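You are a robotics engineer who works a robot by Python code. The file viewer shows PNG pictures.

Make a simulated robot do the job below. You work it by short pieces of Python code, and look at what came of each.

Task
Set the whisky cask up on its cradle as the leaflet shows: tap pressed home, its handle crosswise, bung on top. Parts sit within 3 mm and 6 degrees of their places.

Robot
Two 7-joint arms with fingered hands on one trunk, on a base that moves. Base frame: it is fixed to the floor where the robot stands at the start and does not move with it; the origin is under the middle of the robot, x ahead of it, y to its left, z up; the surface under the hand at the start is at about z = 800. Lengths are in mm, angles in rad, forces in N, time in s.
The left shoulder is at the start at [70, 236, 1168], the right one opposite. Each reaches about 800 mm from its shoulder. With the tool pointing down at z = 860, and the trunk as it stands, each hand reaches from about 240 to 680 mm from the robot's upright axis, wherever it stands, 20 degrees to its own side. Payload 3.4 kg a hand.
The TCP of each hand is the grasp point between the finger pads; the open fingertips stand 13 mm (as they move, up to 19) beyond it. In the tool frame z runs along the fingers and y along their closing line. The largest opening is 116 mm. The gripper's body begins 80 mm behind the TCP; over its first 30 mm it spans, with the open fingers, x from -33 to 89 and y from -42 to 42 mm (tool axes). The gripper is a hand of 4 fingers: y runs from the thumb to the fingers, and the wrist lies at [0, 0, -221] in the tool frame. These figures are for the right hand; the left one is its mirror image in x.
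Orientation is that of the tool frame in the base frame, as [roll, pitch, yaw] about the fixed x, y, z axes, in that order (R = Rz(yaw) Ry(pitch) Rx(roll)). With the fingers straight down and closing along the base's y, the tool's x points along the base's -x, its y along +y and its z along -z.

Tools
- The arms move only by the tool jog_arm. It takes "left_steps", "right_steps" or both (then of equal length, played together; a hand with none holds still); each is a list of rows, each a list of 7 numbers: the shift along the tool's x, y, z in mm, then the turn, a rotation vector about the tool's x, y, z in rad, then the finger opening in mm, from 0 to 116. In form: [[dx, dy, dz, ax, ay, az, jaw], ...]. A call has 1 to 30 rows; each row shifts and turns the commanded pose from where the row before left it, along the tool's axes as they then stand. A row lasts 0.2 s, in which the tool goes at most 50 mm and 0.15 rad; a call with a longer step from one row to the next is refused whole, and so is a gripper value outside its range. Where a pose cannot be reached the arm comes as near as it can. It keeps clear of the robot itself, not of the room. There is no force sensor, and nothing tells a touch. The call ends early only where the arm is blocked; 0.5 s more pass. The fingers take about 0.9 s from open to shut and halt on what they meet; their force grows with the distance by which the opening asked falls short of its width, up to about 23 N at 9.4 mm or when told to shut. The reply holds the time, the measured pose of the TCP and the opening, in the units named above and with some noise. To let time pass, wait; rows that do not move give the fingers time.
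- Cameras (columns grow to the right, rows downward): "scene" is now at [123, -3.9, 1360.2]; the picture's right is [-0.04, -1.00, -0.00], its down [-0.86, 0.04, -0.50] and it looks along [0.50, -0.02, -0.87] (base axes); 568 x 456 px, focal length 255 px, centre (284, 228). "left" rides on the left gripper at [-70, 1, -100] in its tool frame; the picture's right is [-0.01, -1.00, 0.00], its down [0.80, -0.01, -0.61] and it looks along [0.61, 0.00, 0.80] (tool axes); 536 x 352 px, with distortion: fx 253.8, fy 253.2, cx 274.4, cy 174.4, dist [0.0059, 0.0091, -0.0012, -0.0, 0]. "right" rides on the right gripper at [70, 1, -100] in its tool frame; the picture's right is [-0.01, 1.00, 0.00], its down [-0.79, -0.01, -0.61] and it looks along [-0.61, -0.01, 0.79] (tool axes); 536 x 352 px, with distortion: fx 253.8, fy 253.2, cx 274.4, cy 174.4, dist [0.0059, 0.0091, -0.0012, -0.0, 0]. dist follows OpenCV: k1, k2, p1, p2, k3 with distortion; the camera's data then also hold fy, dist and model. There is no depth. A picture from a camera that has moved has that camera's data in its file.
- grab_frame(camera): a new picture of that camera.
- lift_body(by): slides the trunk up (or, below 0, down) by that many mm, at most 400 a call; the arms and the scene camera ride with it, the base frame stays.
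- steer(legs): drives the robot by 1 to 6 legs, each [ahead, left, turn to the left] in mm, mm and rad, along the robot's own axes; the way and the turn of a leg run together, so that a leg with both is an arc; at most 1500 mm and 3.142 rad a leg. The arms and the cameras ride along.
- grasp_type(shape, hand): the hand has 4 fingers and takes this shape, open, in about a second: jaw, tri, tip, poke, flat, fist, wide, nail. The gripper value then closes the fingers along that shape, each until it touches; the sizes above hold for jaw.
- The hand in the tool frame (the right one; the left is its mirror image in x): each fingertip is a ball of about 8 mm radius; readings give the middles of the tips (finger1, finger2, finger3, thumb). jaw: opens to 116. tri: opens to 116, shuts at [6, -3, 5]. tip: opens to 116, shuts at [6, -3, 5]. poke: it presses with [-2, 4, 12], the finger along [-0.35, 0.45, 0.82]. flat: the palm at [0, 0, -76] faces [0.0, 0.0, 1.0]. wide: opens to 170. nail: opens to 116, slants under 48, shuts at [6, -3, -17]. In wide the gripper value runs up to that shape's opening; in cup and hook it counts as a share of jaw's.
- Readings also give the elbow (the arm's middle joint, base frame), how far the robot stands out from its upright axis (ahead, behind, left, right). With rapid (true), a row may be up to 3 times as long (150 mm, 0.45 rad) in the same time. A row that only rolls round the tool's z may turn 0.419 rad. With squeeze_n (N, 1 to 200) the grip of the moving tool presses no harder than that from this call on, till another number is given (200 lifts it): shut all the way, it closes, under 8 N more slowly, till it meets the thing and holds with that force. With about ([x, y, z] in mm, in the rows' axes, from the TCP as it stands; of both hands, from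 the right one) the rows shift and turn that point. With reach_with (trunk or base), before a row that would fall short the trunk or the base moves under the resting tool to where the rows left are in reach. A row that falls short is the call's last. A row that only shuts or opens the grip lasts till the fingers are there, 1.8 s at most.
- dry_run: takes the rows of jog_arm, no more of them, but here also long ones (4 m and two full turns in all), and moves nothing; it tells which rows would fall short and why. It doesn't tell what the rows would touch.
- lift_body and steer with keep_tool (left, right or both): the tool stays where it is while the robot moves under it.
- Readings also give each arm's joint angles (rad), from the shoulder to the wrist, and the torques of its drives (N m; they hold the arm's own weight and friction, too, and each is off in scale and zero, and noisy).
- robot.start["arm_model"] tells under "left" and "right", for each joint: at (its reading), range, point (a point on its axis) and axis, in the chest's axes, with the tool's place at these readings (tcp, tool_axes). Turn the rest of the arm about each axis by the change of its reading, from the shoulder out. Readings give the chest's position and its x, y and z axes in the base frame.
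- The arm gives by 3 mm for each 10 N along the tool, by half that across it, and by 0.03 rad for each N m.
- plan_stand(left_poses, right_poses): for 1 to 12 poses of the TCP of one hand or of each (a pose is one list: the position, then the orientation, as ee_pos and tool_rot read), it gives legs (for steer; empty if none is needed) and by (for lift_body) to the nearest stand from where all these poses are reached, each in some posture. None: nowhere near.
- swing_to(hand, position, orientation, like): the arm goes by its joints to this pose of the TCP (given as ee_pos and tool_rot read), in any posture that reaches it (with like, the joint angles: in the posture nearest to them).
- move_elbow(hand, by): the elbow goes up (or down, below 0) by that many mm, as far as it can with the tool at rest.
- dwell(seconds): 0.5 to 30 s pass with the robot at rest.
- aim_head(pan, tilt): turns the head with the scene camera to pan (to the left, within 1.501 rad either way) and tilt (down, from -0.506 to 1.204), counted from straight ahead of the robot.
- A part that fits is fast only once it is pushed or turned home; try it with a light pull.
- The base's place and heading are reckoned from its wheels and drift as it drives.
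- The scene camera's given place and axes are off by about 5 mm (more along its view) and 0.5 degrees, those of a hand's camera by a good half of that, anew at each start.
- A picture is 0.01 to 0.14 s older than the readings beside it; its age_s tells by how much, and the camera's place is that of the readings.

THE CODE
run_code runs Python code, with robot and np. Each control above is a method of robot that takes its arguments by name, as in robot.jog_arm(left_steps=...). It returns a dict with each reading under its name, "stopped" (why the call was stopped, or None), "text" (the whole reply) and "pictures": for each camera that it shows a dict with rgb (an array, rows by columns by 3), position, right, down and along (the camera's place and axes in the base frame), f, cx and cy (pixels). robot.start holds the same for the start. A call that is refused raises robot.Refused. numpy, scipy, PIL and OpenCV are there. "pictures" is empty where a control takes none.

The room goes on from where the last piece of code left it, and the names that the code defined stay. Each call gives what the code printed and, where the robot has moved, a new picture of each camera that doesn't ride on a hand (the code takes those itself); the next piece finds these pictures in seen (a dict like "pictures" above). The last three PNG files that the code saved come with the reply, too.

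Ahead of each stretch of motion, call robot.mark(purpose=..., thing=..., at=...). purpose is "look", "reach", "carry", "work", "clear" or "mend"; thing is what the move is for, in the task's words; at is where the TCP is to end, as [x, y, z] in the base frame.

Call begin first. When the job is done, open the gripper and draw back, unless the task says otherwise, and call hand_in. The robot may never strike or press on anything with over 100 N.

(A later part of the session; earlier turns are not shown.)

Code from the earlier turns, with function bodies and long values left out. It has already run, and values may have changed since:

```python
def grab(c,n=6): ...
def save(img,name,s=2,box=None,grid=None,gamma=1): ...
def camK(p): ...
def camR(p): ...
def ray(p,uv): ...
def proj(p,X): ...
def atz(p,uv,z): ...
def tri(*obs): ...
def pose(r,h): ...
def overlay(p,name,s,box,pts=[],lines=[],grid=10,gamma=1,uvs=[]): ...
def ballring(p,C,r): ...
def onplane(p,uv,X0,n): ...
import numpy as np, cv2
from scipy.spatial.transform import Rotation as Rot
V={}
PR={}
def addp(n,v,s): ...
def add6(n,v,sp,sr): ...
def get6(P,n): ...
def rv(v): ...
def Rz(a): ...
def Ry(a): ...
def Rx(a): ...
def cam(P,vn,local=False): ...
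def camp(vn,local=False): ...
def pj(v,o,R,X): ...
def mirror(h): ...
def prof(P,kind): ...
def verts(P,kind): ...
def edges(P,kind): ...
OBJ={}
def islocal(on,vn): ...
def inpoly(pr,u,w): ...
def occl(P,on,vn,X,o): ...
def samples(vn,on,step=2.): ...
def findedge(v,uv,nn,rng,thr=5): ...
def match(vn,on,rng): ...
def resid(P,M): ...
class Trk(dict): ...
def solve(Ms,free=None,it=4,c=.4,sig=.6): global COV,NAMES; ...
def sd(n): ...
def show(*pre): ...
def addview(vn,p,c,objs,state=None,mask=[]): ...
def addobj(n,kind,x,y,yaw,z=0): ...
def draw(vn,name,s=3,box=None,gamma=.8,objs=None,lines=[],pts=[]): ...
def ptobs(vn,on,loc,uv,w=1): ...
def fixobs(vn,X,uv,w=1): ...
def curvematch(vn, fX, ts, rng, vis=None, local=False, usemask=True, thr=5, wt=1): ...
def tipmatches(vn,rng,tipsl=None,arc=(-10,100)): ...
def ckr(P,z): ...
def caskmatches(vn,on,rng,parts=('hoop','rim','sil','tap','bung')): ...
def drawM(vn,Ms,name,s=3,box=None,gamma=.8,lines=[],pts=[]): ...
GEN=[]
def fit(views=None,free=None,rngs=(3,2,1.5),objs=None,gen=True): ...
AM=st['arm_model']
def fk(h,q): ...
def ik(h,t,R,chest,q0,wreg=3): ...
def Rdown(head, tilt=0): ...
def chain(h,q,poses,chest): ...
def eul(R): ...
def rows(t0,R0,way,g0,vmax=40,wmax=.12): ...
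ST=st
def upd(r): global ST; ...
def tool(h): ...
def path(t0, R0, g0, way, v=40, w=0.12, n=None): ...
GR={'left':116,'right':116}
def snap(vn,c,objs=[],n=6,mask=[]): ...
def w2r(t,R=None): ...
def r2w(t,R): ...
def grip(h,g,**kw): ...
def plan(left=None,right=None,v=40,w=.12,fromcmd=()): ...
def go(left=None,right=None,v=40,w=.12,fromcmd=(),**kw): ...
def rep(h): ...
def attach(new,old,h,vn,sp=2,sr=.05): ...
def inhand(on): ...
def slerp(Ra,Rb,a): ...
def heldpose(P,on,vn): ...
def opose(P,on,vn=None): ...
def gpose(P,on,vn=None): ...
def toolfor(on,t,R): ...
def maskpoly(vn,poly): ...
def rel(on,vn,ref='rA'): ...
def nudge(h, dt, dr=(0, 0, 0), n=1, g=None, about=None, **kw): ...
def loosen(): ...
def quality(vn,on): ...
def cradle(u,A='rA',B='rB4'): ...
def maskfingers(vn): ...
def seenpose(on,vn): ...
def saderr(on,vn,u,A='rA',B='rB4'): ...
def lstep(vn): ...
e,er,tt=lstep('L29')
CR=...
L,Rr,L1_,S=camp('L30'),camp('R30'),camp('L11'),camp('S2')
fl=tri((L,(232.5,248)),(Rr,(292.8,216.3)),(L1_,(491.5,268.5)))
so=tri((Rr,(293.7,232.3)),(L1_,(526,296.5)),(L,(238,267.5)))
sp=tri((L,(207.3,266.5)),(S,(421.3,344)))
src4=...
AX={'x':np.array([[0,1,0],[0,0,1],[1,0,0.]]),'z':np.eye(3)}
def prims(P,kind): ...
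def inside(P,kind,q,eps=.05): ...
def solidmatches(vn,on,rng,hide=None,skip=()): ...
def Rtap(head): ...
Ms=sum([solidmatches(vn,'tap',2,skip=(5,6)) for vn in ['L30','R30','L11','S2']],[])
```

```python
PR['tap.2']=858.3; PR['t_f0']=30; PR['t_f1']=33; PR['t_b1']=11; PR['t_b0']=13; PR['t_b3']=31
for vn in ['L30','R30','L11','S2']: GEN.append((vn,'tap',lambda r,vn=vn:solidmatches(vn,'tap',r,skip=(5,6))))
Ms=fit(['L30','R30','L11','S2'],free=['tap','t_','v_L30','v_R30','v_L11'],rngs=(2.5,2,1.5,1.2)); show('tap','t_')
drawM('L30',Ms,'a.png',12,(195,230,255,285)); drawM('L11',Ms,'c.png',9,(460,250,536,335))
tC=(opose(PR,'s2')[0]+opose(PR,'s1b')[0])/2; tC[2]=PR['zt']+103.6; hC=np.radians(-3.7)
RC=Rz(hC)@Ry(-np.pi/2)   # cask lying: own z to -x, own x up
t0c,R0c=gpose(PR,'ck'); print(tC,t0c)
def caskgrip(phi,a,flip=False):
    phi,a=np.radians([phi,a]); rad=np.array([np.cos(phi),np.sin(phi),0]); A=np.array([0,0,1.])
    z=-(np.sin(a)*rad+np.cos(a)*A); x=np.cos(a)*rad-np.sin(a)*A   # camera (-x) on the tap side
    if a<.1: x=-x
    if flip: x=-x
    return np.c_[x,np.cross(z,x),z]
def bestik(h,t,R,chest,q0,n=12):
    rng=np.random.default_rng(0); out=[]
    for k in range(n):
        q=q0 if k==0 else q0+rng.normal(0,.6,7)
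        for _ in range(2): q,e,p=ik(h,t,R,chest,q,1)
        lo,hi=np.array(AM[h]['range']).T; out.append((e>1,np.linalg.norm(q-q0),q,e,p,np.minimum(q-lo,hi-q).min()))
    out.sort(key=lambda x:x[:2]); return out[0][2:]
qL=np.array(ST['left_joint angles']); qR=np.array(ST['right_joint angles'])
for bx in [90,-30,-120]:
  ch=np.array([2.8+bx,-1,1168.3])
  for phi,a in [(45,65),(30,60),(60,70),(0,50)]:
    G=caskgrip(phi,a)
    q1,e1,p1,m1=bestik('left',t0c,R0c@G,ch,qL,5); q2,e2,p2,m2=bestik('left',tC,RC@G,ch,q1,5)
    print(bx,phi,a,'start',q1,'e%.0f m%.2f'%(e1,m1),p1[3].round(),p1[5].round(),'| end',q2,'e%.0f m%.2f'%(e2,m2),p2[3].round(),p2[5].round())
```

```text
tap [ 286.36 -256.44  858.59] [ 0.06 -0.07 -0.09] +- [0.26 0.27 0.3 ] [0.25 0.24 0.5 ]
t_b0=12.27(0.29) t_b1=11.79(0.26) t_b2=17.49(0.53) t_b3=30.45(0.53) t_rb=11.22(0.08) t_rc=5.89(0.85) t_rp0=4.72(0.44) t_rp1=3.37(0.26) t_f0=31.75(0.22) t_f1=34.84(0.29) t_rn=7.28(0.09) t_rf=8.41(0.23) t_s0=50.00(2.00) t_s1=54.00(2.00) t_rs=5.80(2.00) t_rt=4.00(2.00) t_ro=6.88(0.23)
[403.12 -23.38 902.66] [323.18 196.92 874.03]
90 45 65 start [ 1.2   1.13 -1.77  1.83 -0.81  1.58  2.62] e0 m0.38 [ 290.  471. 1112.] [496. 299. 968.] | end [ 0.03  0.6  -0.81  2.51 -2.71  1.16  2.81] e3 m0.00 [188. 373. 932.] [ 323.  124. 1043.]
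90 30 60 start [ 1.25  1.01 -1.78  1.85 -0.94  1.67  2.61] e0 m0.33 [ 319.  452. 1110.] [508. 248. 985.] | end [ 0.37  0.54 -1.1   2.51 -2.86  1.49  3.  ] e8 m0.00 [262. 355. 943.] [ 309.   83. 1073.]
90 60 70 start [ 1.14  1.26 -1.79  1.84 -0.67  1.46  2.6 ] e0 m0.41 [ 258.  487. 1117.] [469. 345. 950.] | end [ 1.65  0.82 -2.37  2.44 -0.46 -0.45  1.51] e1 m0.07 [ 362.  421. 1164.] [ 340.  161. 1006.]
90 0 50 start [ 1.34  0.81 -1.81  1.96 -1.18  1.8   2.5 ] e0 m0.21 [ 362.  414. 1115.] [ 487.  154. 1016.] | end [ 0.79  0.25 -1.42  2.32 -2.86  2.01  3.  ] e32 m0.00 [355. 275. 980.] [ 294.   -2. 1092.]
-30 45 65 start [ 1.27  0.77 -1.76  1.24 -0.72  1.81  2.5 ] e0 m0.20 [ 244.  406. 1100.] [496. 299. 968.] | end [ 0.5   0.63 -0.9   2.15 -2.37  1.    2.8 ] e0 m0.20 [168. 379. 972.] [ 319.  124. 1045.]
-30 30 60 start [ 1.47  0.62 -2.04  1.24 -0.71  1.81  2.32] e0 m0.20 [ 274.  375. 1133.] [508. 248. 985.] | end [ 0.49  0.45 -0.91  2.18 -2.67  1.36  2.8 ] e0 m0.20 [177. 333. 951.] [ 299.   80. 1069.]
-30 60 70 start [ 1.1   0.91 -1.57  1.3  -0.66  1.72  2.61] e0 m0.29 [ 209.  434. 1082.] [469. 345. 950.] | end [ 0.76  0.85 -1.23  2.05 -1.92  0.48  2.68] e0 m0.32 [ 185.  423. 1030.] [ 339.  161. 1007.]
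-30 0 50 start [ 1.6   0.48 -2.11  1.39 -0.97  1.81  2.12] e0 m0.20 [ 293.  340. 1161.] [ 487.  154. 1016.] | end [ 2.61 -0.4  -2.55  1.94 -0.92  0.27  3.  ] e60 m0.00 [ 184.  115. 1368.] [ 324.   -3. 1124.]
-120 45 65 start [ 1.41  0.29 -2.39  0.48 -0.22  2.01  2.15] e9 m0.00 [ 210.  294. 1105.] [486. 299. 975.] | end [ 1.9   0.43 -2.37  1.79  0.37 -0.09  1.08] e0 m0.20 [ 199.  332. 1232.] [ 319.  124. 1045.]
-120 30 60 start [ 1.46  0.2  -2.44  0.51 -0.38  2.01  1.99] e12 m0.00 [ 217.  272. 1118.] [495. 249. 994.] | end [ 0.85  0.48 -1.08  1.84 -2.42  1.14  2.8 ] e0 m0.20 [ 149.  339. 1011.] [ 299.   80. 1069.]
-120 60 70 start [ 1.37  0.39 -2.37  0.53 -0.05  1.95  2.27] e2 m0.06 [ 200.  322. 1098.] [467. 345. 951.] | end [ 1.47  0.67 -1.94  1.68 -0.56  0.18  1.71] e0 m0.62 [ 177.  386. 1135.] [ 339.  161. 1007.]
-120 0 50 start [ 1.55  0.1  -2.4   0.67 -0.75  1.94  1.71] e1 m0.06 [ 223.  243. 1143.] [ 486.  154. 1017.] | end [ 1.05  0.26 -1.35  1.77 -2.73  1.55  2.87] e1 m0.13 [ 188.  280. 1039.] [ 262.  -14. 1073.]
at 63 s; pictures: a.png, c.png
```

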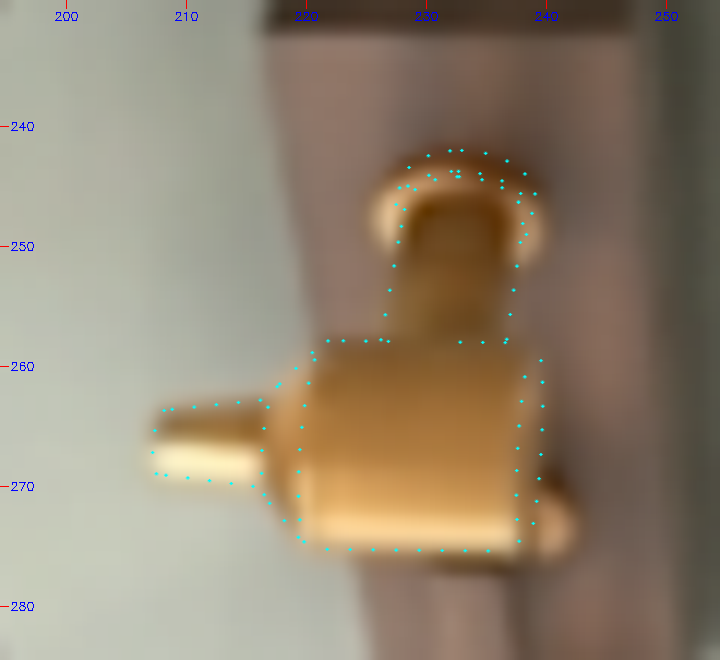

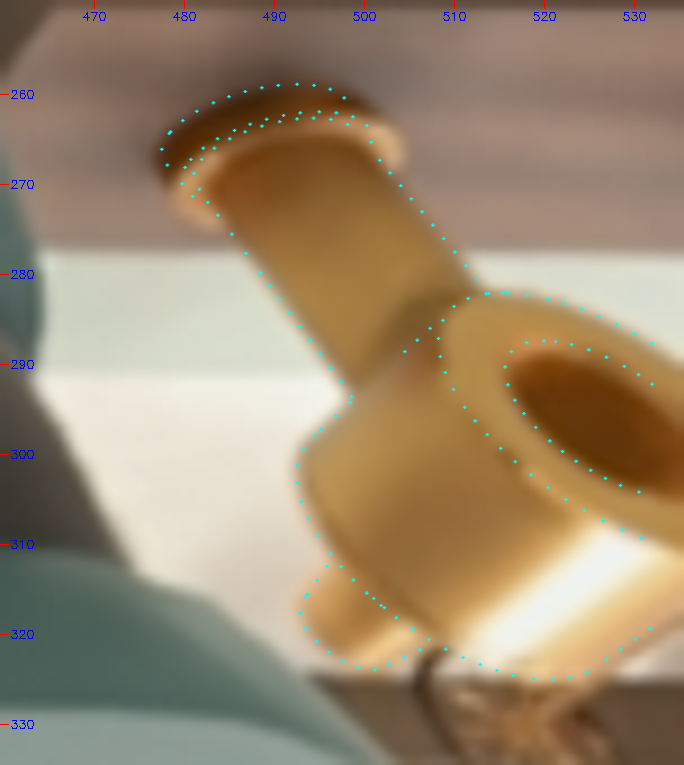

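```python
for k,v,s in [('rf',10,.3),('f0',30.5,1),('f1',33.5,1),('rn',7,.3)]: addp('t_'+k,v,s)
def tapgrip(a,psi=0):
    a=np.radians(a); z=np.array([np.cos(a),0,-np.sin(a)]); x=np.array([np.sin(a),0,np.cos(a)]); return Rz(np.radians(psi))@np.c_[x,np.cross(z,x),z]
tT,RT=gpose(PR,'tap'); RTf=Rz(hC); hole=tC+RC@[-28,0,67]; tTf=hole-RTf@[33.5,0,0]; print(tTf)
for bx in [-30,-80,-130]:
  ch=np.array([2.8+bx,-1,1168.3]); print('bx',bx)
  for phi,a in [(45,65),(55,65),(60,70)]:
    G=caskgrip(phi,a,True); print(phi,a)
    chain('left',qL,[('pre',t0c-90*(R0c@G)[:,2],R0c@G),('grip',t0c,R0c@G),('put',tC,RC@G)],ch)
  for a,psi in [(30,0),(20,0),(20,20)]:
    G=tapgrip(a,psi); print('tap',a,psi)
    chain('right',qR,[('pick',tT,RT@G),('up',tT+[0,0,60],RT@G),('pre',tTf-RTf@[35,0,0],RTf@G)],ch)
for a,psi in [(30,0),(20,0),(20,20),(0,0)]:
    G=tapgrip(a,psi); Gc=caskgrip(55,65,True)
    print(a,psi,robot.plan_stand(right_poses=[list(tT)+eul(RT@G),list(tTf-RTf@[35,0,0])+eul(RTf@G)],left_poses=[list(tC)+eul(RC@Gc)])['text'].replace('\n',' '))
```

```text
[302.83 -16.9  874.66]
bx -30
45 65
   left pre [ 1.55  0.47 -2.37  0.73 -0.3   2.01 -0.98] err 2.0 elbow [ 291.  342. 1143.] ext 559
   left grip [ 1.61  0.63 -2.37  1.24 -0.36  1.67 -0.87] err 0.0 elbow [ 272.  381. 1157.] ext 503
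   left put [ 1.51  0.76 -1.94  2.15 -2.48  0.51  0.43] err 0.2 elbow [ 255.  405. 1146.] ext 326
55 65
   left pre [ 1.49  0.7  -2.08  0.91 -0.44  1.91 -0.78] err 0.8 elbow [ 262.  394. 1137.] ext 543
   left grip [ 1.58  0.78 -2.29  1.33 -0.36  1.57 -0.77] err 0.0 elbow [ 249.  412. 1153.] ext 489
   left put [ 1.84  0.61 -2.39  2.13 -0.48 -0.32 -1.34] err 0.2 elbow [ 271.  377. 1212.] ext 331
60 70
   left pre [ 1.42  0.72 -2.07  0.85 -0.36  1.94 -0.78] err 1.2 elbow [ 257.  397. 1122.] ext 550
   left grip [ 1.56  0.78 -2.33  1.3  -0.25  1.59 -0.8 ] err 0.0 elbow [ 247.  414. 1147.] ext 495
   left put [ 1.66  0.75 -2.22  2.05 -0.73 -0.11 -1.21] err 0.0 elbow [ 256.  405. 1170.] ext 349
tap 30 0
   right pick [ 1.22  1.1  -1.54  1.93 -1.41  1.69 -0.67] err 0.0 elbow [ 179. -467. 1119.] ext 378
   right up [ 1.32  1.14 -1.48  1.99 -1.29  1.81 -0.62] err 0.0 elbow [ 176. -473. 1138.] ext 363
   right pre [ 1.65 -0.35 -2.29  2.26 -2.37  1.96  1.26] err 1.4 elbow [ 290. -123. 1170.] ext 299
tap 20 0
   right pick [ 1.23  1.2  -1.53  2.09 -1.53  1.59 -0.61] err 0.0 elbow [ 158. -481. 1128.] ext 339
   right up [ 1.33  1.23 -1.45  2.15 -1.4   1.72 -0.57] err 0.0 elbow [ 154. -485. 1144.] ext 326
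   right pre [ 1.64 -0.4  -2.36  2.23 -2.41  2.01  1.31] err 19.6 elbow [ 284. -111. 1167.] ext 307
tap 20 20
   right pick [ 1.15  1.37 -1.5   2.04 -1.3   1.36 -0.98] err 0.0 elbow [ 115. -499. 1138.] ext 351
   right up [ 1.25  1.42 -1.41  2.11 -1.2   1.5  -0.92] err 0.0 elbow [ 106. -502. 1152.] ext 336
   right pre [ 1.66 -0.4  -2.54  2.37 -2.77  2.01  1.25] err 4.5 elbow [ 286. -115. 1168.] ext 272
bx -80
45 65
   left pre [ 1.54  0.37 -2.46  0.55 -0.2   2.01 -1.01] err 30.3 elbow [ 250.  318. 1139.] ext 571
   left grip [ 1.51  0.45 -2.37  0.86 -0.28  1.85 -0.94] err 0.3 elbow [ 243.  336. 1134.] ext 549
   left put [ 1.98  0.43 -2.44  1.96 -0.1  -0.2  -1.55] err 0.4 elbow [ 233.  332. 1250.] ext 370
55 65
   left pre [ 1.5   0.45 -2.39  0.54 -0.17  2.01 -0.92] err 14.8 elbow [ 241.  338. 1130.] ext 572
   left grip [ 1.55  0.57 -2.37  1.   -0.22  1.72 -0.86] err 0.0 elbow [ 230.  366. 1143.] ext 535
   left put [ 1.8   0.58 -2.33  1.94 -0.65 -0.18 -1.15] err 0.0 elbow [ 227.  369. 1204.] ext 375
60 70
   left pre [ 1.45  0.5  -2.38  0.53 -0.09  2.01 -0.89] err 19.1 elbow [ 234.  350. 1120.] ext 572
   left grip [ 1.5   0.59 -2.37  0.96 -0.13  1.75 -0.85] err 0.0 elbow [ 226.  370. 1132.] ext 539
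   left put [ 1.54  0.73 -2.05  1.86 -0.56  0.06 -1.41] err 0.0 elbow [ 210.  398. 1148.] ext 393
tap 30 0
   right pick [ 1.24  0.97 -1.52  1.7  -1.4   1.74 -0.76] err 0.0 elbow [ 159. -445. 1113.] ext 425
   right up [ 1.44  1.   -1.59  1.76 -1.27  1.81 -0.71] err 0.0 elbow [ 159. -452. 1147.] ext 413
   right pre [ 1.69 -0.22 -2.3   2.22 -2.47  1.85  1.13] err 0.3 elbow [ 252. -156. 1182.] ext 310
tap 20 0
   right pick [ 1.25  1.07 -1.51  1.88 -1.51  1.63 -0.69] err 0.0 elbow [ 138. -462. 1122.] ext 387
   right up [ 1.35  1.1  -1.45  1.93 -1.41  1.75 -0.65] err 0.0 elbow [ 136. -467. 1140.] ext 376
   right pre [ 1.62 -0.32 -2.4   2.14 -2.53  2.    1.21] err 1.4 elbow [ 243. -131. 1160.] ext 328
tap 20 20
   right pick [ 1.17  1.22 -1.45  1.84 -1.28  1.43 -1.02] err 0.0 elbow [ 101. -484. 1125.] ext 397
   right up [ 1.26  1.26 -1.39  1.9  -1.21  1.56 -0.95] err 0.0 elbow [  95. -488. 1141.] ext 384
   right pre [ 1.76 -0.31 -2.57  2.32 -2.84  1.85  1.21] err 3.0 elbow [ 244. -137. 1193.] ext 283
bx -130
45 65
   left pre [ 1.51  0.31 -2.45  0.38 -0.19  2.01 -1.01] err 61.4 elbow [ 203.  303. 1131.] ext 577
   left grip [ 1.41  0.27 -2.4   0.45 -0.21  2.01 -1.  ] err 15.5 elbow [ 201.  291. 1104.] ext 575
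   left put [ 1.93  0.38 -2.42  1.75 -0.37 -0.05 -1.27] err 0.4 elbow [ 191.  320. 1240.] ext 415
55 65
   left pre [ 1.47  0.38 -2.39  0.36 -0.14  2.01 -0.91] err 45.2 elbow [ 197.  319. 1122.] ext 578
   left grip [ 1.38  0.32 -2.37  0.43 -0.13  1.98 -0.91] err 3.4 elbow [ 196.  303. 1097.] ext 576
   left put [ 1.66  0.59 -2.16  1.73 -0.54  0.   -1.32] err 0.0 elbow [ 181.  367. 1175.] ext 419
60 70
   left pre [ 1.43  0.43 -2.37  0.36 -0.06  2.01 -0.86] err 48.7 elbow [ 191.  331. 1112.] ext 578
   left grip [ 1.33  0.34 -2.37  0.39 -0.03  2.01 -0.87] err 5.1 elbow [ 191.  308. 1086.] ext 577
   left put [ 1.49  0.64 -1.98  1.63 -0.37  0.2  -1.59] err 0.0 elbow [ 172.  379. 1140.] ext 438
tap 30 0
   right pick [ 1.27  0.82 -1.51  1.43 -1.41  1.79 -0.87] err 0.0 elbow [ 139. -416. 1110.] ext 473
   right up [ 1.53  0.85 -1.69  1.5  -1.24  1.81 -0.83] err 0.0 elbow [ 140. -423. 1158.] ext 462
   right pre [ 1.59  0.   -2.24  2.14 -2.67  1.8   0.88] err 0.1 elbow [ 213. -214. 1157.] ext 328
tap 20 0
   right pick [ 1.28  0.93 -1.5   1.64 -1.51  1.67 -0.79] err 0.0 elbow [ 118. -439. 1117.] ext 435
   right up [ 1.37  0.96 -1.45  1.7  -1.43  1.79 -0.74] err 0.0 elbow [ 117. -444. 1137.] ext 425
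   right pre [ 1.65 -0.22 -2.4   2.08 -2.62  1.87  1.1 ] err 0.5 elbow [ 203. -158. 1170.] ext 343
tap 20 20
   right pick [ 1.19  1.06 -1.42  1.6  -1.28  1.5  -1.08] err 0.0 elbow [  87. -462. 1114.] ext 444
   right up [ 1.28  1.1  -1.37  1.66 -1.23  1.62 -1.01] err 0.0 elbow [  83. -467. 1132.] ext 432
   right pre [ 1.83 -0.23 -2.57  2.25 -2.86  1.68  1.16] err 8.6 elbow [ 199. -160. 1214.] ext 302
30 0 legs: [[0.0, 75.0, 0.0]] by: 100.0
20 0 legs: [[-75.0, 0.0, 0.0]] by: 0.0
20 20 legs: [] by: 0.0
solution.py:74: UserWarning: Gimbal lock detected. Setting third angle to zero since it is not possible to uniquely determine all angles.
0 0 legs: [[-75.0, 75.0, 0.0]] by: 0.0
at 63 s; pictures: scene
```

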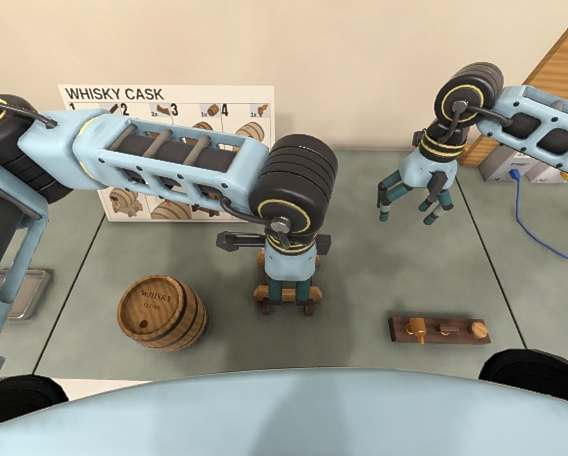

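```python
def longrows(h,way,off):
    t,R=tool(h); out=[]
    for t1,R1 in way:
        t1=np.array(t1,float)+off; out.append([float(x) for x in [*(R.T@(t1-t)),*Rot.from_matrix(R.T@R1).as_rotvec(),GR[h]]]); t,R=t1,R1
    return out
def test(bx,by,dz,phi,a,at,psi):
    off=np.array([90-bx,-by,-dz]); Gc=caskgrip(phi,a,True); G=tapgrip(at,psi); Rg=R0c@Gc
    wl=[((440,150,1010),slerp(tool('left')[1],Rg,.5)),(t0c-40*Rg[:,2]+[0,0,100],Rg),(t0c,Rg),(t0c+[0,0,90],Rg),(tC+[0,0,70],RC@Gc),(tC,RC@Gc),(tC,RC@Gc),(tC,RC@Gc),(tC,RC@Gc)]
    pick=(tT,RT@G); pre=(tT-60*(RT@G)[:,2],RT@G)
    wr=[pre,pre,pre,pre,pick,(tT+[0,0,50],RT@G),((280,-140,900),slerp(RT@G,RTf@G,.6)),(tTf-RTf@[35,0,0],RTf@G),(tTf+RTf@[8,0,0],RTf@G)]
    r=robot.dry_run(left_steps=longrows('left',wl,off),right_steps=longrows('right',wr,off))
    print((bx,by,dz,phi,a,at,psi),' | '.join(l for l in r['text'].split('\n') if 'fingertips' not in l))
for args in [(-40,0,0,55,65,30,0),(-40,0,0,55,65,20,0),(-60,0,0,55,65,30,0),(-40,60,0,55,65,30,0),(0,0,50,55,65,30,0),(-20,0,50,55,65,30,0),(-20,0,0,55,65,40,0),(-40,0,0,55,65,30,20),(-40,0,0,45,65,30,0)]:
    try: test(*args)
    except Exception as e: print(args,e)
```

```text
(-40, 0, 0, 55, 65, 30, 0) right hand would fall short: row 7, 8, 9 (row 7: joint 4 at its end (1 is at the shoulder); short by 34.0 mm and 0.297 rad; the last pose is in reach with the trunk moved by 50.0 mm; with reach_with the robot looks for a place from which the rows are in reach)
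(-40, 0, 0, 55, 65, 20, 0) right hand would fall short: row 7, 8, 9 (row 7: joint 4 at its end (1 is at the shoulder); short by 61.0 mm and 0.489 rad; another posture of the arm reaches the last pose; with reach_with the robot looks for a place from which the rows are in reach)
(-60, 0, 0, 55, 65, 30, 0) right hand would fall short: row 7, 8 (row 7: joint 4 at its end (1 is at the shoulder); short by 21.0 mm and 0.175 rad; the last pose is in reach with the trunk moved by 100.0 mm; with reach_with the robot looks for a place from which the rows are in reach)
(-40, 60, 0, 55, 65, 30, 0) right hand would fall short: row 7, 8, 9 (row 7: joint 4 at its end (1 is at the shoulder); short by 41.0 mm and 0.314 rad; another posture of the arm reaches the last pose; with reach_with the robot looks for a place from which the rows are in reach)
(0, 0, 50, 55, 65, 30, 0) right hand would fall short: row 7, 8, 9 (row 7: joint 4 at its end (1 is at the shoulder); short by 51.0 mm and 0.419 rad; another posture of the arm reaches the last pose; with reach_with the robot looks for a place from which the rows are in reach)
(-20, 0, 50, 55, 65, 30, 0) right hand would fall short: row 7, 8, 9 (row 7: joint 4 at its end (1 is at the shoulder); short by 38.0 mm and 0.297 rad; another posture of the arm reaches the last pose; with reach_with the robot looks for a place from which the rows are in reach)
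(-20, 0, 0, 55, 65, 40, 0) right hand would fall short: row 7, 8, 9 (row 7: joint 4 at its end (1 is at the shoulder); short by 24.0 mm and 0.192 rad; the last pose is in reach with the trunk moved by 50.0 mm; with reach_with the robot looks for a place from which the rows are in reach)
(-40, 0, 0, 55, 65, 30, 20) right hand would fall short: row 7, 8, 9 (row 7: joint 4 at its end (1 is at the shoulder); short by 38.0 mm and 0.297 rad; the last pose is in reach with the trunk moved by 50.0 mm; with reach_with the robot looks for a place from which the rows are in reach)
(-40, 0, 0, 45, 65, 30, 0) right hand would fall short: row 7, 8, 9 (row 7: joint 4 at its end (1 is at the shoulder); short by 34.0 mm and 0.297 rad; the last pose is in reach with the trunk moved by 50.0 mm; with reach_with the robot looks for a place from which the rows are in reach)
at 63 s; pictures: scene
```

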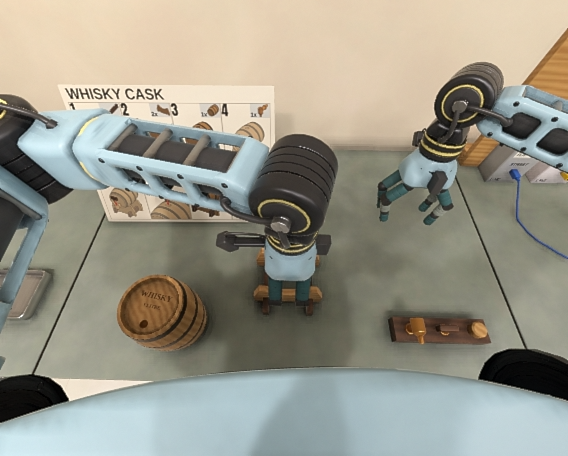

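```python
def test(bx,by,dz,phi,a,at,psi):
    off=np.array([90-bx,-by,-dz]); Gc=caskgrip(phi,a,True); G=tapgrip(at,psi); Rg=R0c@Gc; D=np.array([0,0,dz])
    wl=[((440,150,1010)+D,slerp(tool('left')[1],Rg,.5)),(t0c-40*Rg[:,2]+[0,0,100]+D,Rg),(t0c+D,Rg),(t0c+[0,0,10]+D,Rg),(tC+[0,0,70],RC@Gc),(tC,RC@Gc),(tC,RC@Gc),(tC,RC@Gc),(tC,RC@Gc)]
    pick=(tT,RT@G); pre=(tT-60*(RT@G)[:,2],RT@G)
    wr=[pre,pre,pre,pre,pick,(tT+[0,0,40],RT@G),((290,-120,880),slerp(RT@G,RTf@G,.45)),(tTf-RTf@[35,0,0],RTf@G),(tTf+RTf@[8,0,0],RTf@G)]
    r=robot.dry_run(left_steps=longrows('left',wl,off),right_steps=longrows('right',wr,off))
    print((bx,by,dz,phi,a,at,psi),' | '.join(l[:230] for l in r['text'].split('\n') if 'fingertips' not in l))
for args in [(-40,0,100,55,65,30,0),(-60,0,100,55,65,30,0),(-60,0,100,55,65,20,0),(-60,0,130,55,65,20,0),(-60,0,130,55,65,10,0),(-40,0,130,55,65,25,0),(-80,0,80,55,65,25,0),(-60,-50,100,55,65,25,0),(-50,0,150,50,65,20,0),(-50,0,150,50,65,0,0)]:
    try: test(*args)
    except Exception as e: print(args,e)
```

```text
(-40, 0, 100, 55, 65, 30, 0) every row is in reach
(-60, 0, 100, 55, 65, 30, 0) every row is in reach
(-60, 0, 100, 55, 65, 20, 0) every row is in reach
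(-60, 0, 130, 55, 65, 20, 0) right hand would fall short: row 8, 9 (row 8: joint 3, 5 at its end (1 is at the shoulder); short by 11.0 mm and 0.105 rad; another posture of the arm reaches the last pose; with reach_with the robot looks for a place from which t
(-60, 0, 130, 55, 65, 10, 0) right hand would fall short: row 8, 9 (row 8: joint 3, 5 at its end (1 is at the shoulder); short by 46.0 mm and 0.384 rad; another posture of the arm reaches the last pose; with reach_with the robot looks for a place from which t
(-40, 0, 130, 55, 65, 25, 0) every row is in reach
(-80, 0, 80, 55, 65, 25, 0) every row is in reach
(-60, -50, 100, 55, 65, 25, 0) every row is in reach
(-50, 0, 150, 50, 65, 20, 0) right hand would fall short: row 8, 9 (row 8: joint 3, 5 at its end (1 is at the shoulder); short by 23.0 mm and 0.192 rad; another posture of the arm reaches the last pose; with reach_with the robot looks for a place from which t
(-50, 0, 150, 50, 65, 0, 0) right hand would fall short: row 7, 8, 9 (row 7: joint 3, 5 at its end (1 is at the shoulder); short by 8.0 mm and 0.052 rad; another posture of the arm reaches the last pose; with reach_with the robot looks for a place from which
at 63 s; pictures: scene
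```

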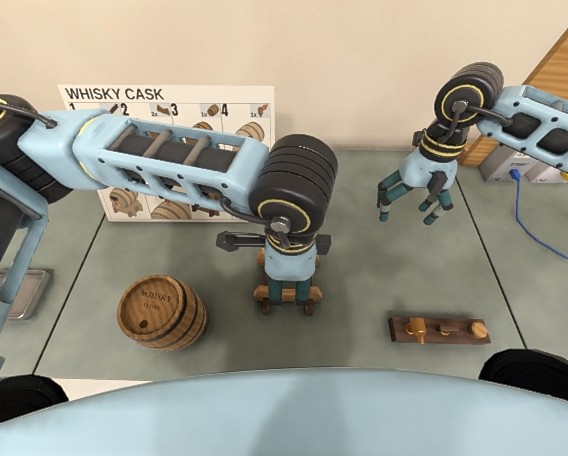

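```python
def longrows(h,way,T):
    t,R=tool(h); out=[]
    for t1,R1 in way:
        t1,R1=T(np.array(t1,float),R1); out.append([float(x) for x in [*(R.T@(t1-t)),*Rot.from_matrix(R.T@R1).as_rotvec(),GR[h]]]); t,R=t1,R1
    return out
def test(bx,by,yaw,dz,phi,a,at,psi=0):
    Q=Rz(np.radians(-yaw)); T=lambda t,R:(Q@(t-[bx,by,dz])+[90,0,0],Q@R)
    Gc=caskgrip(phi,a,True); G=tapgrip(at,psi); Rg=R0c@Gc; D=np.array([0,0,dz])
    wl=[((440,150,1010)+D,slerp(tool('left')[1],Rg,.5)),(t0c-40*Rg[:,2]+[0,0,100]+D,Rg),(t0c-25*Rg[:,2]+D,Rg),(t0c+[0,0,10]+D,Rg),(tC+[0,0,70],RC@Gc),(tC,RC@Gc),(tC,RC@Gc),(tC,RC@Gc),(tC,RC@Gc)]
    pick=(tT,RT@G); pre=(tT-60*(RT@G)[:,2],RT@G)
    wr=[pre,pre,pre,pre,pick,(tT+[0,0,40],RT@G),((290,-120,880),slerp(RT@G,RTf@G,.45)),(tTf-RTf@[35,0,0],RTf@G),(tTf+RTf@[8,0,0],RTf@G)]
    r=robot.dry_run(left_steps=longrows('left',wl,T),right_steps=longrows('right',wr,T))
    ch=np.array([92.8,-1,1168.3]); t,R=T(t0c-5*Rg[:,2]+D,Rg); q,e,p,m=bestik('left',t,R,ch,np.array([1.5,.7,-2.2,1.3,-.4,1.6,-.8]),1)
    print((bx,by,yaw,dz,phi,a,at,psi),q,'ext %.0f'%np.linalg.norm(p[5]-p[1]),' | '.join(l[:150] for l in r['text'].split('\n') if 'fingertips' not in l))
for args in [(-60,0,0,90,45,75,30),(-20,0,-20,90,35,75,30),(-20,40,-20,90,35,75,30),(-30,60,-25,90,30,75,30),(0,60,-30,90,30,75,30),(-30,60,-25,0,30,75,30),(-20,100,-35,0,30,75,30),(-20,100,-35,60,30,75,30),(-30,0,-30,0,30,75,30),(-30,0,-30,50,30,75,30),(-40,80,0,100,40,75,30)]:
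    try: test(*args)
    except Exception as e: print(args,e)
```

```text
(-60, 0, 0, 90, 45, 75, 30, 0) [ 1.41  0.42 -2.38  0.75 -0.19  1.99 -0.97] ext 558 left hand would fall short: row 2, 3 (row 2: joint 6 at its end (1 is at the shoulder); short by 25.0 mm and 0.192 rad; another posture of the arm rea
(-20, 0, -20, 90, 35, 75, 30, 0) [ 1.53  1.13 -2.32  1.44 -0.51  1.78 -0.93] ext 473 right hand would fall short: row 8 (row 8: the arm would meet the robot's body; short by 4.0 mm and 0.035 rad; another posture of the arm reaches the 
(-20, 40, -20, 90, 35, 75, 30, 0) [ 1.52  1.06 -2.3   1.46 -0.45  1.71 -0.87] ext 468 every row is in reach
(-30, 60, -25, 90, 30, 75, 30, 0) [ 1.53  1.08 -2.31  1.48 -0.47  1.72 -0.88] ext 466 every row is in reach
(0, 60, -30, 90, 30, 75, 30, 0) [ 1.54  1.32 -2.32  1.68 -0.56  1.64 -0.83] ext 428 right hand would fall short: row 8, 9 (row 8: joint 2, 3, 5 at its end (1 is at the shoulder); short by 10.0 mm and 0.087 rad; another posture of the 
(-30, 60, -25, 0, 30, 75, 30, 0) [ 1.53  1.08 -2.31  1.48 -0.47  1.72 -0.88] ext 466 right hand would fall short: row 8, 9 (row 8: the arm would meet the robot's body; short by 30.0 mm and 0.227 rad; the last pose is in reach with the 
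(-20, 100, -35, 0, 30, 75, 30, 0) [ 1.53  1.33 -2.31  1.66 -0.51  1.61 -0.82] ext 432 right hand would fall short: row 8 (row 8: the arm would meet the robot's body; short by 20.0 mm and 0.157 rad; the last pose is in reach with the tru
(-20, 100, -35, 60, 30, 75, 30, 0) [ 1.53  1.33 -2.31  1.66 -0.51  1.61 -0.82] ext 432 right hand would fall short: row 8, 9 (row 8: the arm would meet the robot's body; short by 11.0 mm and 0.087 rad; another posture of the arm reaches 
(-30, 0, -30, 0, 30, 75, 30, 0) [ 1.55  1.37 -2.35  1.51 -0.61  1.81 -0.96] ext 461 left hand would fall short: row 2, 3, 5, 6 (row 2: joint 6 at its end (1 is at the shoulder); short by 24.0 mm and 0.209 rad; another posture of the a | right hand would fall short: row 8, 9 (row 8: the arm would meet the robot's body; short by 45.0 mm and 0.349 rad; the last pose is in reach with the 
(-30, 0, -30, 50, 30, 75, 30, 0) [ 1.55  1.37 -2.35  1.51 -0.61  1.81 -0.96] ext 461 left hand would fall short: row 2, 3, 5 (row 2: joint 6 at its end (1 is at the shoulder); short by 24.0 mm and 0.209 rad; another posture of the arm  | right hand would fall short: row 8 (row 8: the arm would meet the robot's body; short by 42.0 mm and 0.332 rad; another posture of the arm reaches the
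(-40, 80, 0, 100, 40, 75, 30, 0) [ 1.45  0.29 -2.37  0.89 -0.15  1.87 -0.89] ext 545 right hand would fall short: row 8, 9 (row 8: joint 3, 5 at its end (1 is at the shoulder); short by 47.0 mm and 0.384 rad; another posture of the arm
at 63 s; pictures: scene
```

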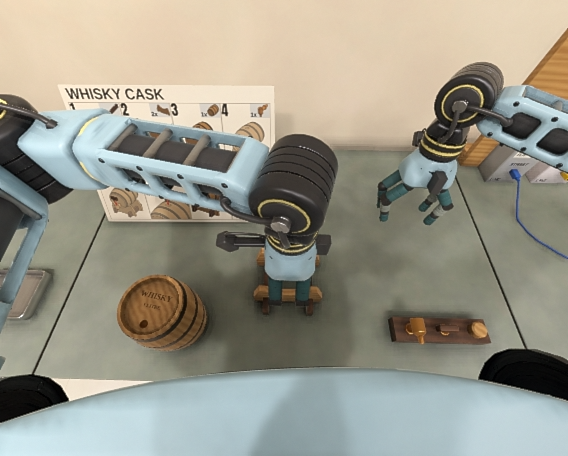

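```python
def test2(bx,by,dz,phi,a,at):
    T=lambda t,R:(t-[bx,by,dz]+[90,0,0],R); Gc=caskgrip(phi,a,True); G=tapgrip(at); Rg=R0c@Gc; D=np.array([bx-90,by,dz])
    wl=[((440,150,1010)+D,slerp(tool('left')[1],Rg,.5)),(t0c-25*Rg[:,2]+D,Rg),(t0c+D+[60,0,30],slerp(Rg,RC@Gc,.5)),(tC+[0,0,70],RC@Gc)]+[(tC,RC@Gc)]*5
    pick=(tT,RT@G); pre=(tT-60*(RT@G)[:,2],RT@G)
    wr=[pre,pre,pick,(tT+[0,0,40],RT@G),((290,-120,880),slerp(RT@G,RTf@G,.45)),(tTf-RTf@[45,0,0],RTf@G),(tTf+RTf@[0,15,10],RTf@tapgrip(at-8)),(tTf+RTf@[12,0,0],RTf@G),(tTf-RTf@[50,0,-30],RTf@G)]
    r=robot.dry_run(left_steps=longrows('left',wl,T),right_steps=longrows('right',wr,T))
    print((bx,by,dz,phi,a,at),' | '.join(l[:150] for l in r['text'].split('\n') if 'fingertips' not in l))
for args in [(-80,0,90,35,75,30),(-110,0,80,35,75,30),(-130,0,60,35,75,30),(-150,0,0,35,75,30),(-180,0,0,35,75,30),(-110,-40,80,35,75,30),(-130,-40,60,35,75,30),(-150,-50,0,35,75,30)]:
    try: test2(*args)
    except Exception as e: print(args,e)
for phi,a in [(35,75),(30,75),(40,75)]:
    Rg=R0c@caskgrip(phi,a,True); T=lambda t,R:(t,R)
    wl=[((440,100,990),slerp(tool('left')[1],Rg,.4)),(t0c-110*Rg[:,2]+[0,0,60],Rg),(t0c-60*Rg[:,2],Rg),(t0c-5*Rg[:,2],Rg),(t0c+[0,0,70],Rg)]
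    print(phi,a,robot.dry_run(left_steps=longrows('left',wl,T))['text'][:250])
    chain('left',qL,[('a',)+w for w in wl],np.array([92.8,-1,1168.3]))
```

```text
(-80, 0, 90, 35, 75, 30) every row is in reach
(-110, 0, 80, 35, 75, 30) every row is in reach
(-130, 0, 60, 35, 75, 30) every row is in reach
(-150, 0, 0, 35, 75, 30) every row is in reach
(-180, 0, 0, 35, 75, 30) every row is in reach
(-110, -40, 80, 35, 75, 30) every row is in reach
(-130, -40, 60, 35, 75, 30) every row is in reach
(-150, -50, 0, 35, 75, 30) every row is in reach
35 75 every row is in reach
left fingertips at the last pose, as now bent (base frame): [[311.0, 232.0, 924.0], [302.0, 228.0, 960.0], [329.0, 160.0, 961.0], [337.0, 162.0, 924.0]]
   left a [ 1.29  0.85 -1.22  1.95 -1.16  1.63  0.67] err 0.0 elbow [ 355.  423. 1123.] ext 371
   left a [ 1.75  0.69 -2.39  1.32 -0.34  1.97 -0.88] err 0.9 elbow [ 383.  394. 1189.] ext 492
   left a [ 1.59  0.71 -2.37  1.41 -0.43  1.78 -0.91] err 0.0 elbow [ 380.  399. 1153.] ext 477
   left a [ 1.57  0.78 -2.37  1.62 -0.48  1.63 -0.85] err 0.0 elbow [ 367.  415. 1149.] ext 440
   left a [ 1.76  0.9  -2.36  1.81 -0.45  1.68 -0.71] err 0.0 elbow [ 345.  438. 1184.] ext 403
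30 75 every row is in reach
left fingertips at the last pose, as now bent (base frame): [[314.0, 233.0, 924.0], [305.0, 230.0, 960.0], [325.0, 159.0, 961.0], [334.0, 161.0, 924.0]]
   left a [ 1.3   0.82 -1.22  1.93 -1.15  1.66  0.65] err 0.0 elbow [ 360.  418. 1122.] ext 377
   left a [ 1.75  0.6  -2.4   1.28 -0.35  2.   -0.92] err 1.0 elbow [ 395.  375. 1190.] ext 497
   left a [ 1.59  0.64 -2.37  1.38 -0.45  1.82 -0.93] err 0.0 elbow [ 391.  383. 1152.] ext 481
   left a [ 1.57  0.72 -2.37  1.6  -0.51  1.66 -0.87] err 0.0 elbow [ 377.  402. 1149.] ext 443
   left a [ 1.76  0.84 -2.36  1.79 -0.46  1.71 -0.74] err 0.0 elbow [ 358.  425. 1186.] ext 407
40 75 every row is in reach
left fingertips at the last pose, as now bent (base frame): [[308.0, 231.0, 924.0], [299.0, 226.0, 960.0], [332.0, 160.0, 961.0], [340.0, 163.0, 924.0]]
   left a [ 1.29  0.87 -1.22  1.98 -1.17  1.6   0.69] err 0.0 elbow [ 351.  428. 1124.] ext 366
   left a [ 1.76  0.77 -2.38  1.35 -0.33  1.94 -0.84] err 0.7 elbow [ 369.  412. 1187.] ext 486
   left a [ 1.6   0.78 -2.37  1.44 -0.41  1.75 -0.89] err 0.0 elbow [ 368.  414. 1154.] ext 472
   left a [ 1.57  0.85 -2.37  1.64 -0.47  1.59 -0.83] err 0.0 elbow [ 355.  428. 1149.] ext 435
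   left a [ 1.76  0.97 -2.36  1.83 -0.44  1.64 -0.68] err 0.0 elbow [ 331.  450. 1182.] ext 398
at 63 s; pictures: scene
```

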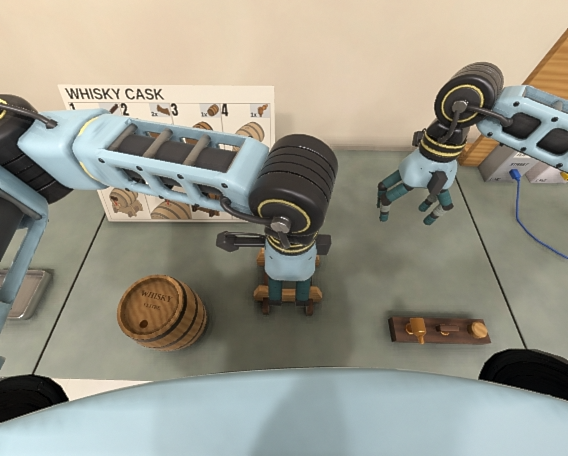

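```python
def handspheres(h,g,wide=False):
    y=g/2+8; m=1 if h=='right' else -1; S=[]
    kn=np.interp(g,[0,50,116,170],[47,54,57,70]); kz=np.interp(g,[0,50,116,170],[-30,-35,-35,-50]); tz=np.interp(g,[116,170],[5,-14])
    for x in(19,-19):
        for s in(1,-1):
            ch=[(np.array([x,s*29,-78.]),12),(np.array([x,s*kn,kz]),11),(np.array([x,s*y,tz]),8)]
            for (a,ra),(b,rb) in zip(ch,ch[1:]):
                for f in np.linspace(0,1,5): S.append([*(a+f*(b-a)),ra+f*(rb-ra)])
    for x in(-20,0,20):
        for yy in(-28,0,28):
            for z in(-90,-110): S.append([x,yy,z,14])
    S+=[[m*73,0,-104,19],[m*50,0,-115,12],[-m*42,0,-135,20],[0,0,-140,38],[0,0,-175,42],[0,0,-221,55]]
    return np.array(S)
def d_cask(X,t,R):
    l=(X-t)@R; z=np.clip(l[:,2],-75,75); dr=np.hypot(l[:,0],l[:,1])-ckr(PR,z); dz=np.abs(l[:,2])-75
    return np.where((dr>0)&(dz>0),np.hypot(dr,dz),np.maximum(dr,dz))
def d_prism(X,on):
    t,R=opose(PR,on); l=(X-t)@R; pr,T=prof(PR,OBJ[on]['kind']); q=l[:,[0,2]]; d=np.full(len(X),1e9)
    for i in range(len(pr)):
        a,b=pr[i-1],pr[i]; f=np.clip((q-a)@(b-a)/((b-a)@(b-a)+1e-9),0,1); d=np.minimum(d,np.linalg.norm(q-a-np.outer(f,b-a),axis=1))
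    d=np.where(inpoly(pr,q[:,0],q[:,1]),-d,d); dy=np.abs(l[:,1])-T/2
    return np.where((d>0)&(dy>0),np.hypot(d,dy),np.maximum(d,dy))
def d_leaf(X):
    x0=556+(X[:,1]-3)*.05; n=(x0+(X[:,2]-800)*.6-X[:,0])*.857; return np.maximum(np.maximum(n,np.maximum(-5-X[:,1],X[:,1]-435)),X[:,2]-1060)
def clear(h,t,R,g,cask=None):
    S=handspheres(h,g); X=S[:,:3]@R.T+t; r=S[:,3]
    o=dict(table=(X[:,2]-799-r).min(),leaf=(d_leaf(X)-r).min(),cradle=min((d_prism(X,c)-r).min() for c in CR))
    if cask: o['cask']=(d_cask(X,*cask)-r).min()
    return o
def checkpath(h,steps,cask=None,start=None):
    t,R=start or tool(h); best={}
    for i,r in enumerate(steps):
        for _ in range(2):
            t=t+R@np.array(r[:3])/2; R=R@rv(np.array(r[3:6])/2)
            for k,v in clear(h,t,R,r[6],cask).items():
                if k not in best or v<best[k][0]: best[k]=(round(float(v)),i)
    return best
Gc=caskgrip(35,75,True); Rg=R0c@Gc
print('at grip',clear('left',t0c-5*Rg[:,2],Rg,140,(t0c,R0c)),'at cradle',clear('left',tC-5*(RC@Gc)[:,2],RC@Gc,112),clear('left',tC-5*(RC@Gc)[:,2],RC@Gc,135))
Ra=tool('left')[1]; tp,Rp=w2r(t0c-100*Rg[:,2]+[0,0,10],Rg)
way=[((440,75,965),slerp(Ra,Rp,.4),80),(tp+[22,-40,18],slerp(Ra,Rp,.85),105),(tp,Rp,116)]
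a=plan(left=way); print(len(a['left_steps']),checkpath('left',a['left_steps'],(t0c,R0c)),clear('left',tp,Rp,170,(t0c,R0c))); print(robot.dry_run(**a)['text'])
```

```text
at grip {'table': np.float64(13.727398601180084), 'leaf': np.float64(48.880807302126144), 'cradle': np.float64(75.83620657926495), 'cask': np.float64(5.855535704344192)} at cradle {'table': np.float64(54.922155282385006), 'leaf': np.float64(141.43421038697505), 'cradle': np.float64(4.770824621058697)} {'table': np.float64(53.6156129606494), 'leaf': np.float64(142.08228543150818), 'cradle': np.float64(5.794058039431839)}
16 {'table': (43, 15), 'leaf': (-10, 15), 'cradle': (72, 3), 'cask': (16, 11)} {'table': np.float64(48.28031653070366), 'leaf': np.float64(-4.149573192939641), 'cradle': np.float64(115.42550820888258), 'cask': np.float64(78.18026524151954)}
every row is in reach
left fingertips at the last pose, as now bent (base frame): [[400.0, 266.0, 889.0], [391.0, 263.0, 926.0], [417.0, 194.0, 927.0], [426.0, 196.0, 890.0]]
at 63 s; pictures: scene
```

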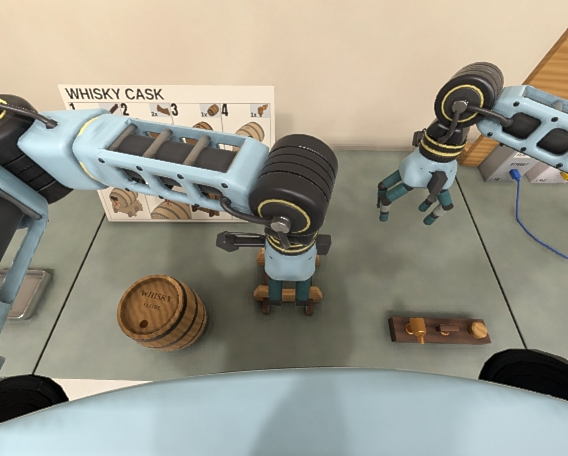

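```python
save(V['S0']['p'],'a.png',6,(60,45,290,80),10); save(V['S2']['p'],'b.png',6,(50,70,290,110),10)
tr_=tri((camp('S0'),(272.5,61.5)),(camp('S2'),(274.5,88)),(camp('L1'),(497.5,30))); br=atz(camp('S0'),(274.5,193.5),799); bl=atz(camp('S0'),(118,192.5),799); print(tr_,br,bl)
nl=np.cross(bl-br,tr_[0]-br); nl/=np.linalg.norm(nl); nl*=-np.sign(nl[0]); print(nl)
def d_leaf(X): return np.maximum(np.maximum((X-br)@nl,np.maximum(-5-X[:,1],X[:,1]-435)),X[:,2]-tr_[0][2]-3)
rad=R0c@[np.cos(np.radians(35)),np.sin(np.radians(35)),0]; Z=np.array([0,0,1.])
P1=w2r(t0c+55*rad+105*Z,R0c@caskgrip(35,45,True)); P2=w2r(t0c+38*rad+25*Z,R0c@caskgrip(35,70,True)); P3=w2r(t0c-8*Rg[:,2],Rg)
way1=[((385,70,1000),slerp(Ra,P1[1],.45),85),(*P1,116)]
a=plan(left=way1); print(len(a['left_steps']),checkpath('left',a['left_steps'],(t0c,R0c)),clear('left',*P1,170,(t0c,R0c))); print(robot.dry_run(**a)['text'])
s=path(*P1,170,[(*P2,160),(*P3,145)],v=25); print(checkpath('left',s,(t0c,R0c),P1))
```

```text
(array([ 706.27,  -10.27, 1063.18]), [array([ 0.3, -0.1]), array([-0.1, -0.1]), array([-1.2,  0.2])]) [558.1   -3.36 799.  ] [579.15 422.48 799.  ]
[-0.87  0.04  0.49]
13 {'table': (147, 0), 'leaf': (144, 12), 'cradle': (85, 0), 'cask': (20, 10)} {'table': np.float64(168.4225114339041), 'leaf': np.float64(150.2729444237675), 'cradle': np.float64(144.16351943853329), 'cask': np.float64(67.81530883257523)}
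every row is in reach
left fingertips at the last pose, as now bent (base frame): [[370.0, 255.0, 961.0], [344.0, 246.0, 988.0], [371.0, 177.0, 989.0], [396.0, 185.0, 961.0]]
{'table': (15, 6), 'leaf': (48, 4), 'cradle': (76, 6), 'cask': (6, 6)}
at 63 s; pictures: scene, a.png, b.png
```

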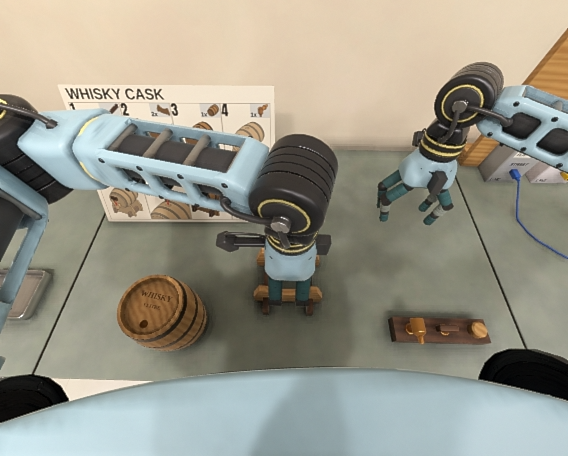

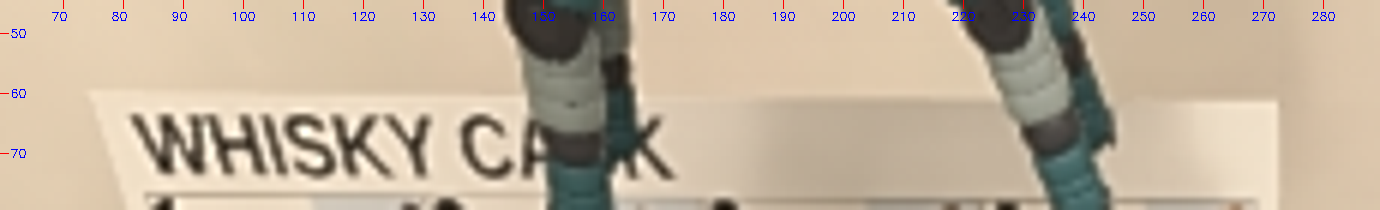

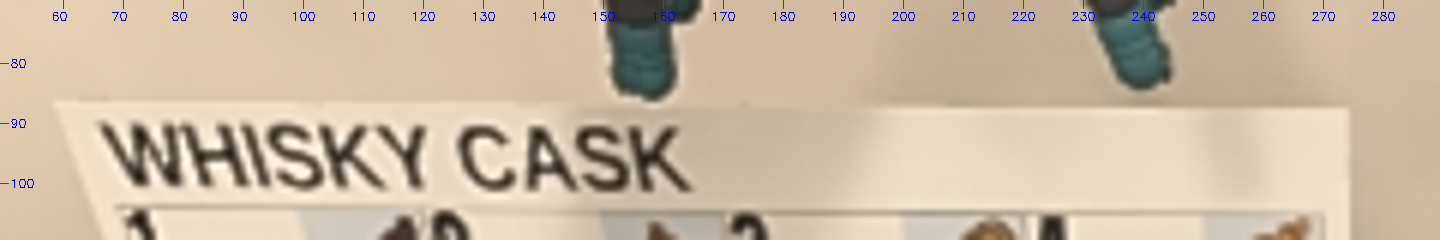

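```python
P1=w2r(t0c+58*rad+110*Z,R0c@caskgrip(35,45,True))
way1=[((392,70,1012),slerp(Ra,P1[1],.45),85),(*P1,116)]
robot.mark(purpose='reach',thing='cask',at=list(P3[0]))
go(left=way1)
upd(robot.grasp_type(shape='wide',hand='left')); GR['left']=ST['left_grip_width']; rep('left'); print(ST['left_fingertips'])
snap('L31','left',[]); snap('S31','scene',CR); loosen()
Ms=caskmatches('L31','ck',2)
drawM('L31',Ms,'a.png',2.5); drawM('S31',[],'b.png',4,(60,140,350,380))
```

```text
left 13 rows, err [ 2.81  1.53 -1.33] [-0.18  0.02  0.4 ]
  left at [378.56 219.16 982.63] w 115.6 q [1.091, 1.121, -1.1, 1.981, -0.979, 1.934, -0.22] tau [8.81, 2.3, 4.63, 0.79, 0.45, -0.02, 0.05] t 66.4
  left at [378.57 219.04 982.53] w 169.6 q [1.091, 1.121, -1.1, 1.981, -0.979, 1.932, -0.218] tau [9.56, 3.09, 5.16, 1.11, 0.52, 0.06, 0.02] t 67.3
[[-18.5, 93.7, -11.7], [19.3, 93.0, -11.4], [19.3, -92.9, -12.2], [-19.0, -95.1, -12.6]]
at 67 s; pictures: scene, a.png, b.png
```

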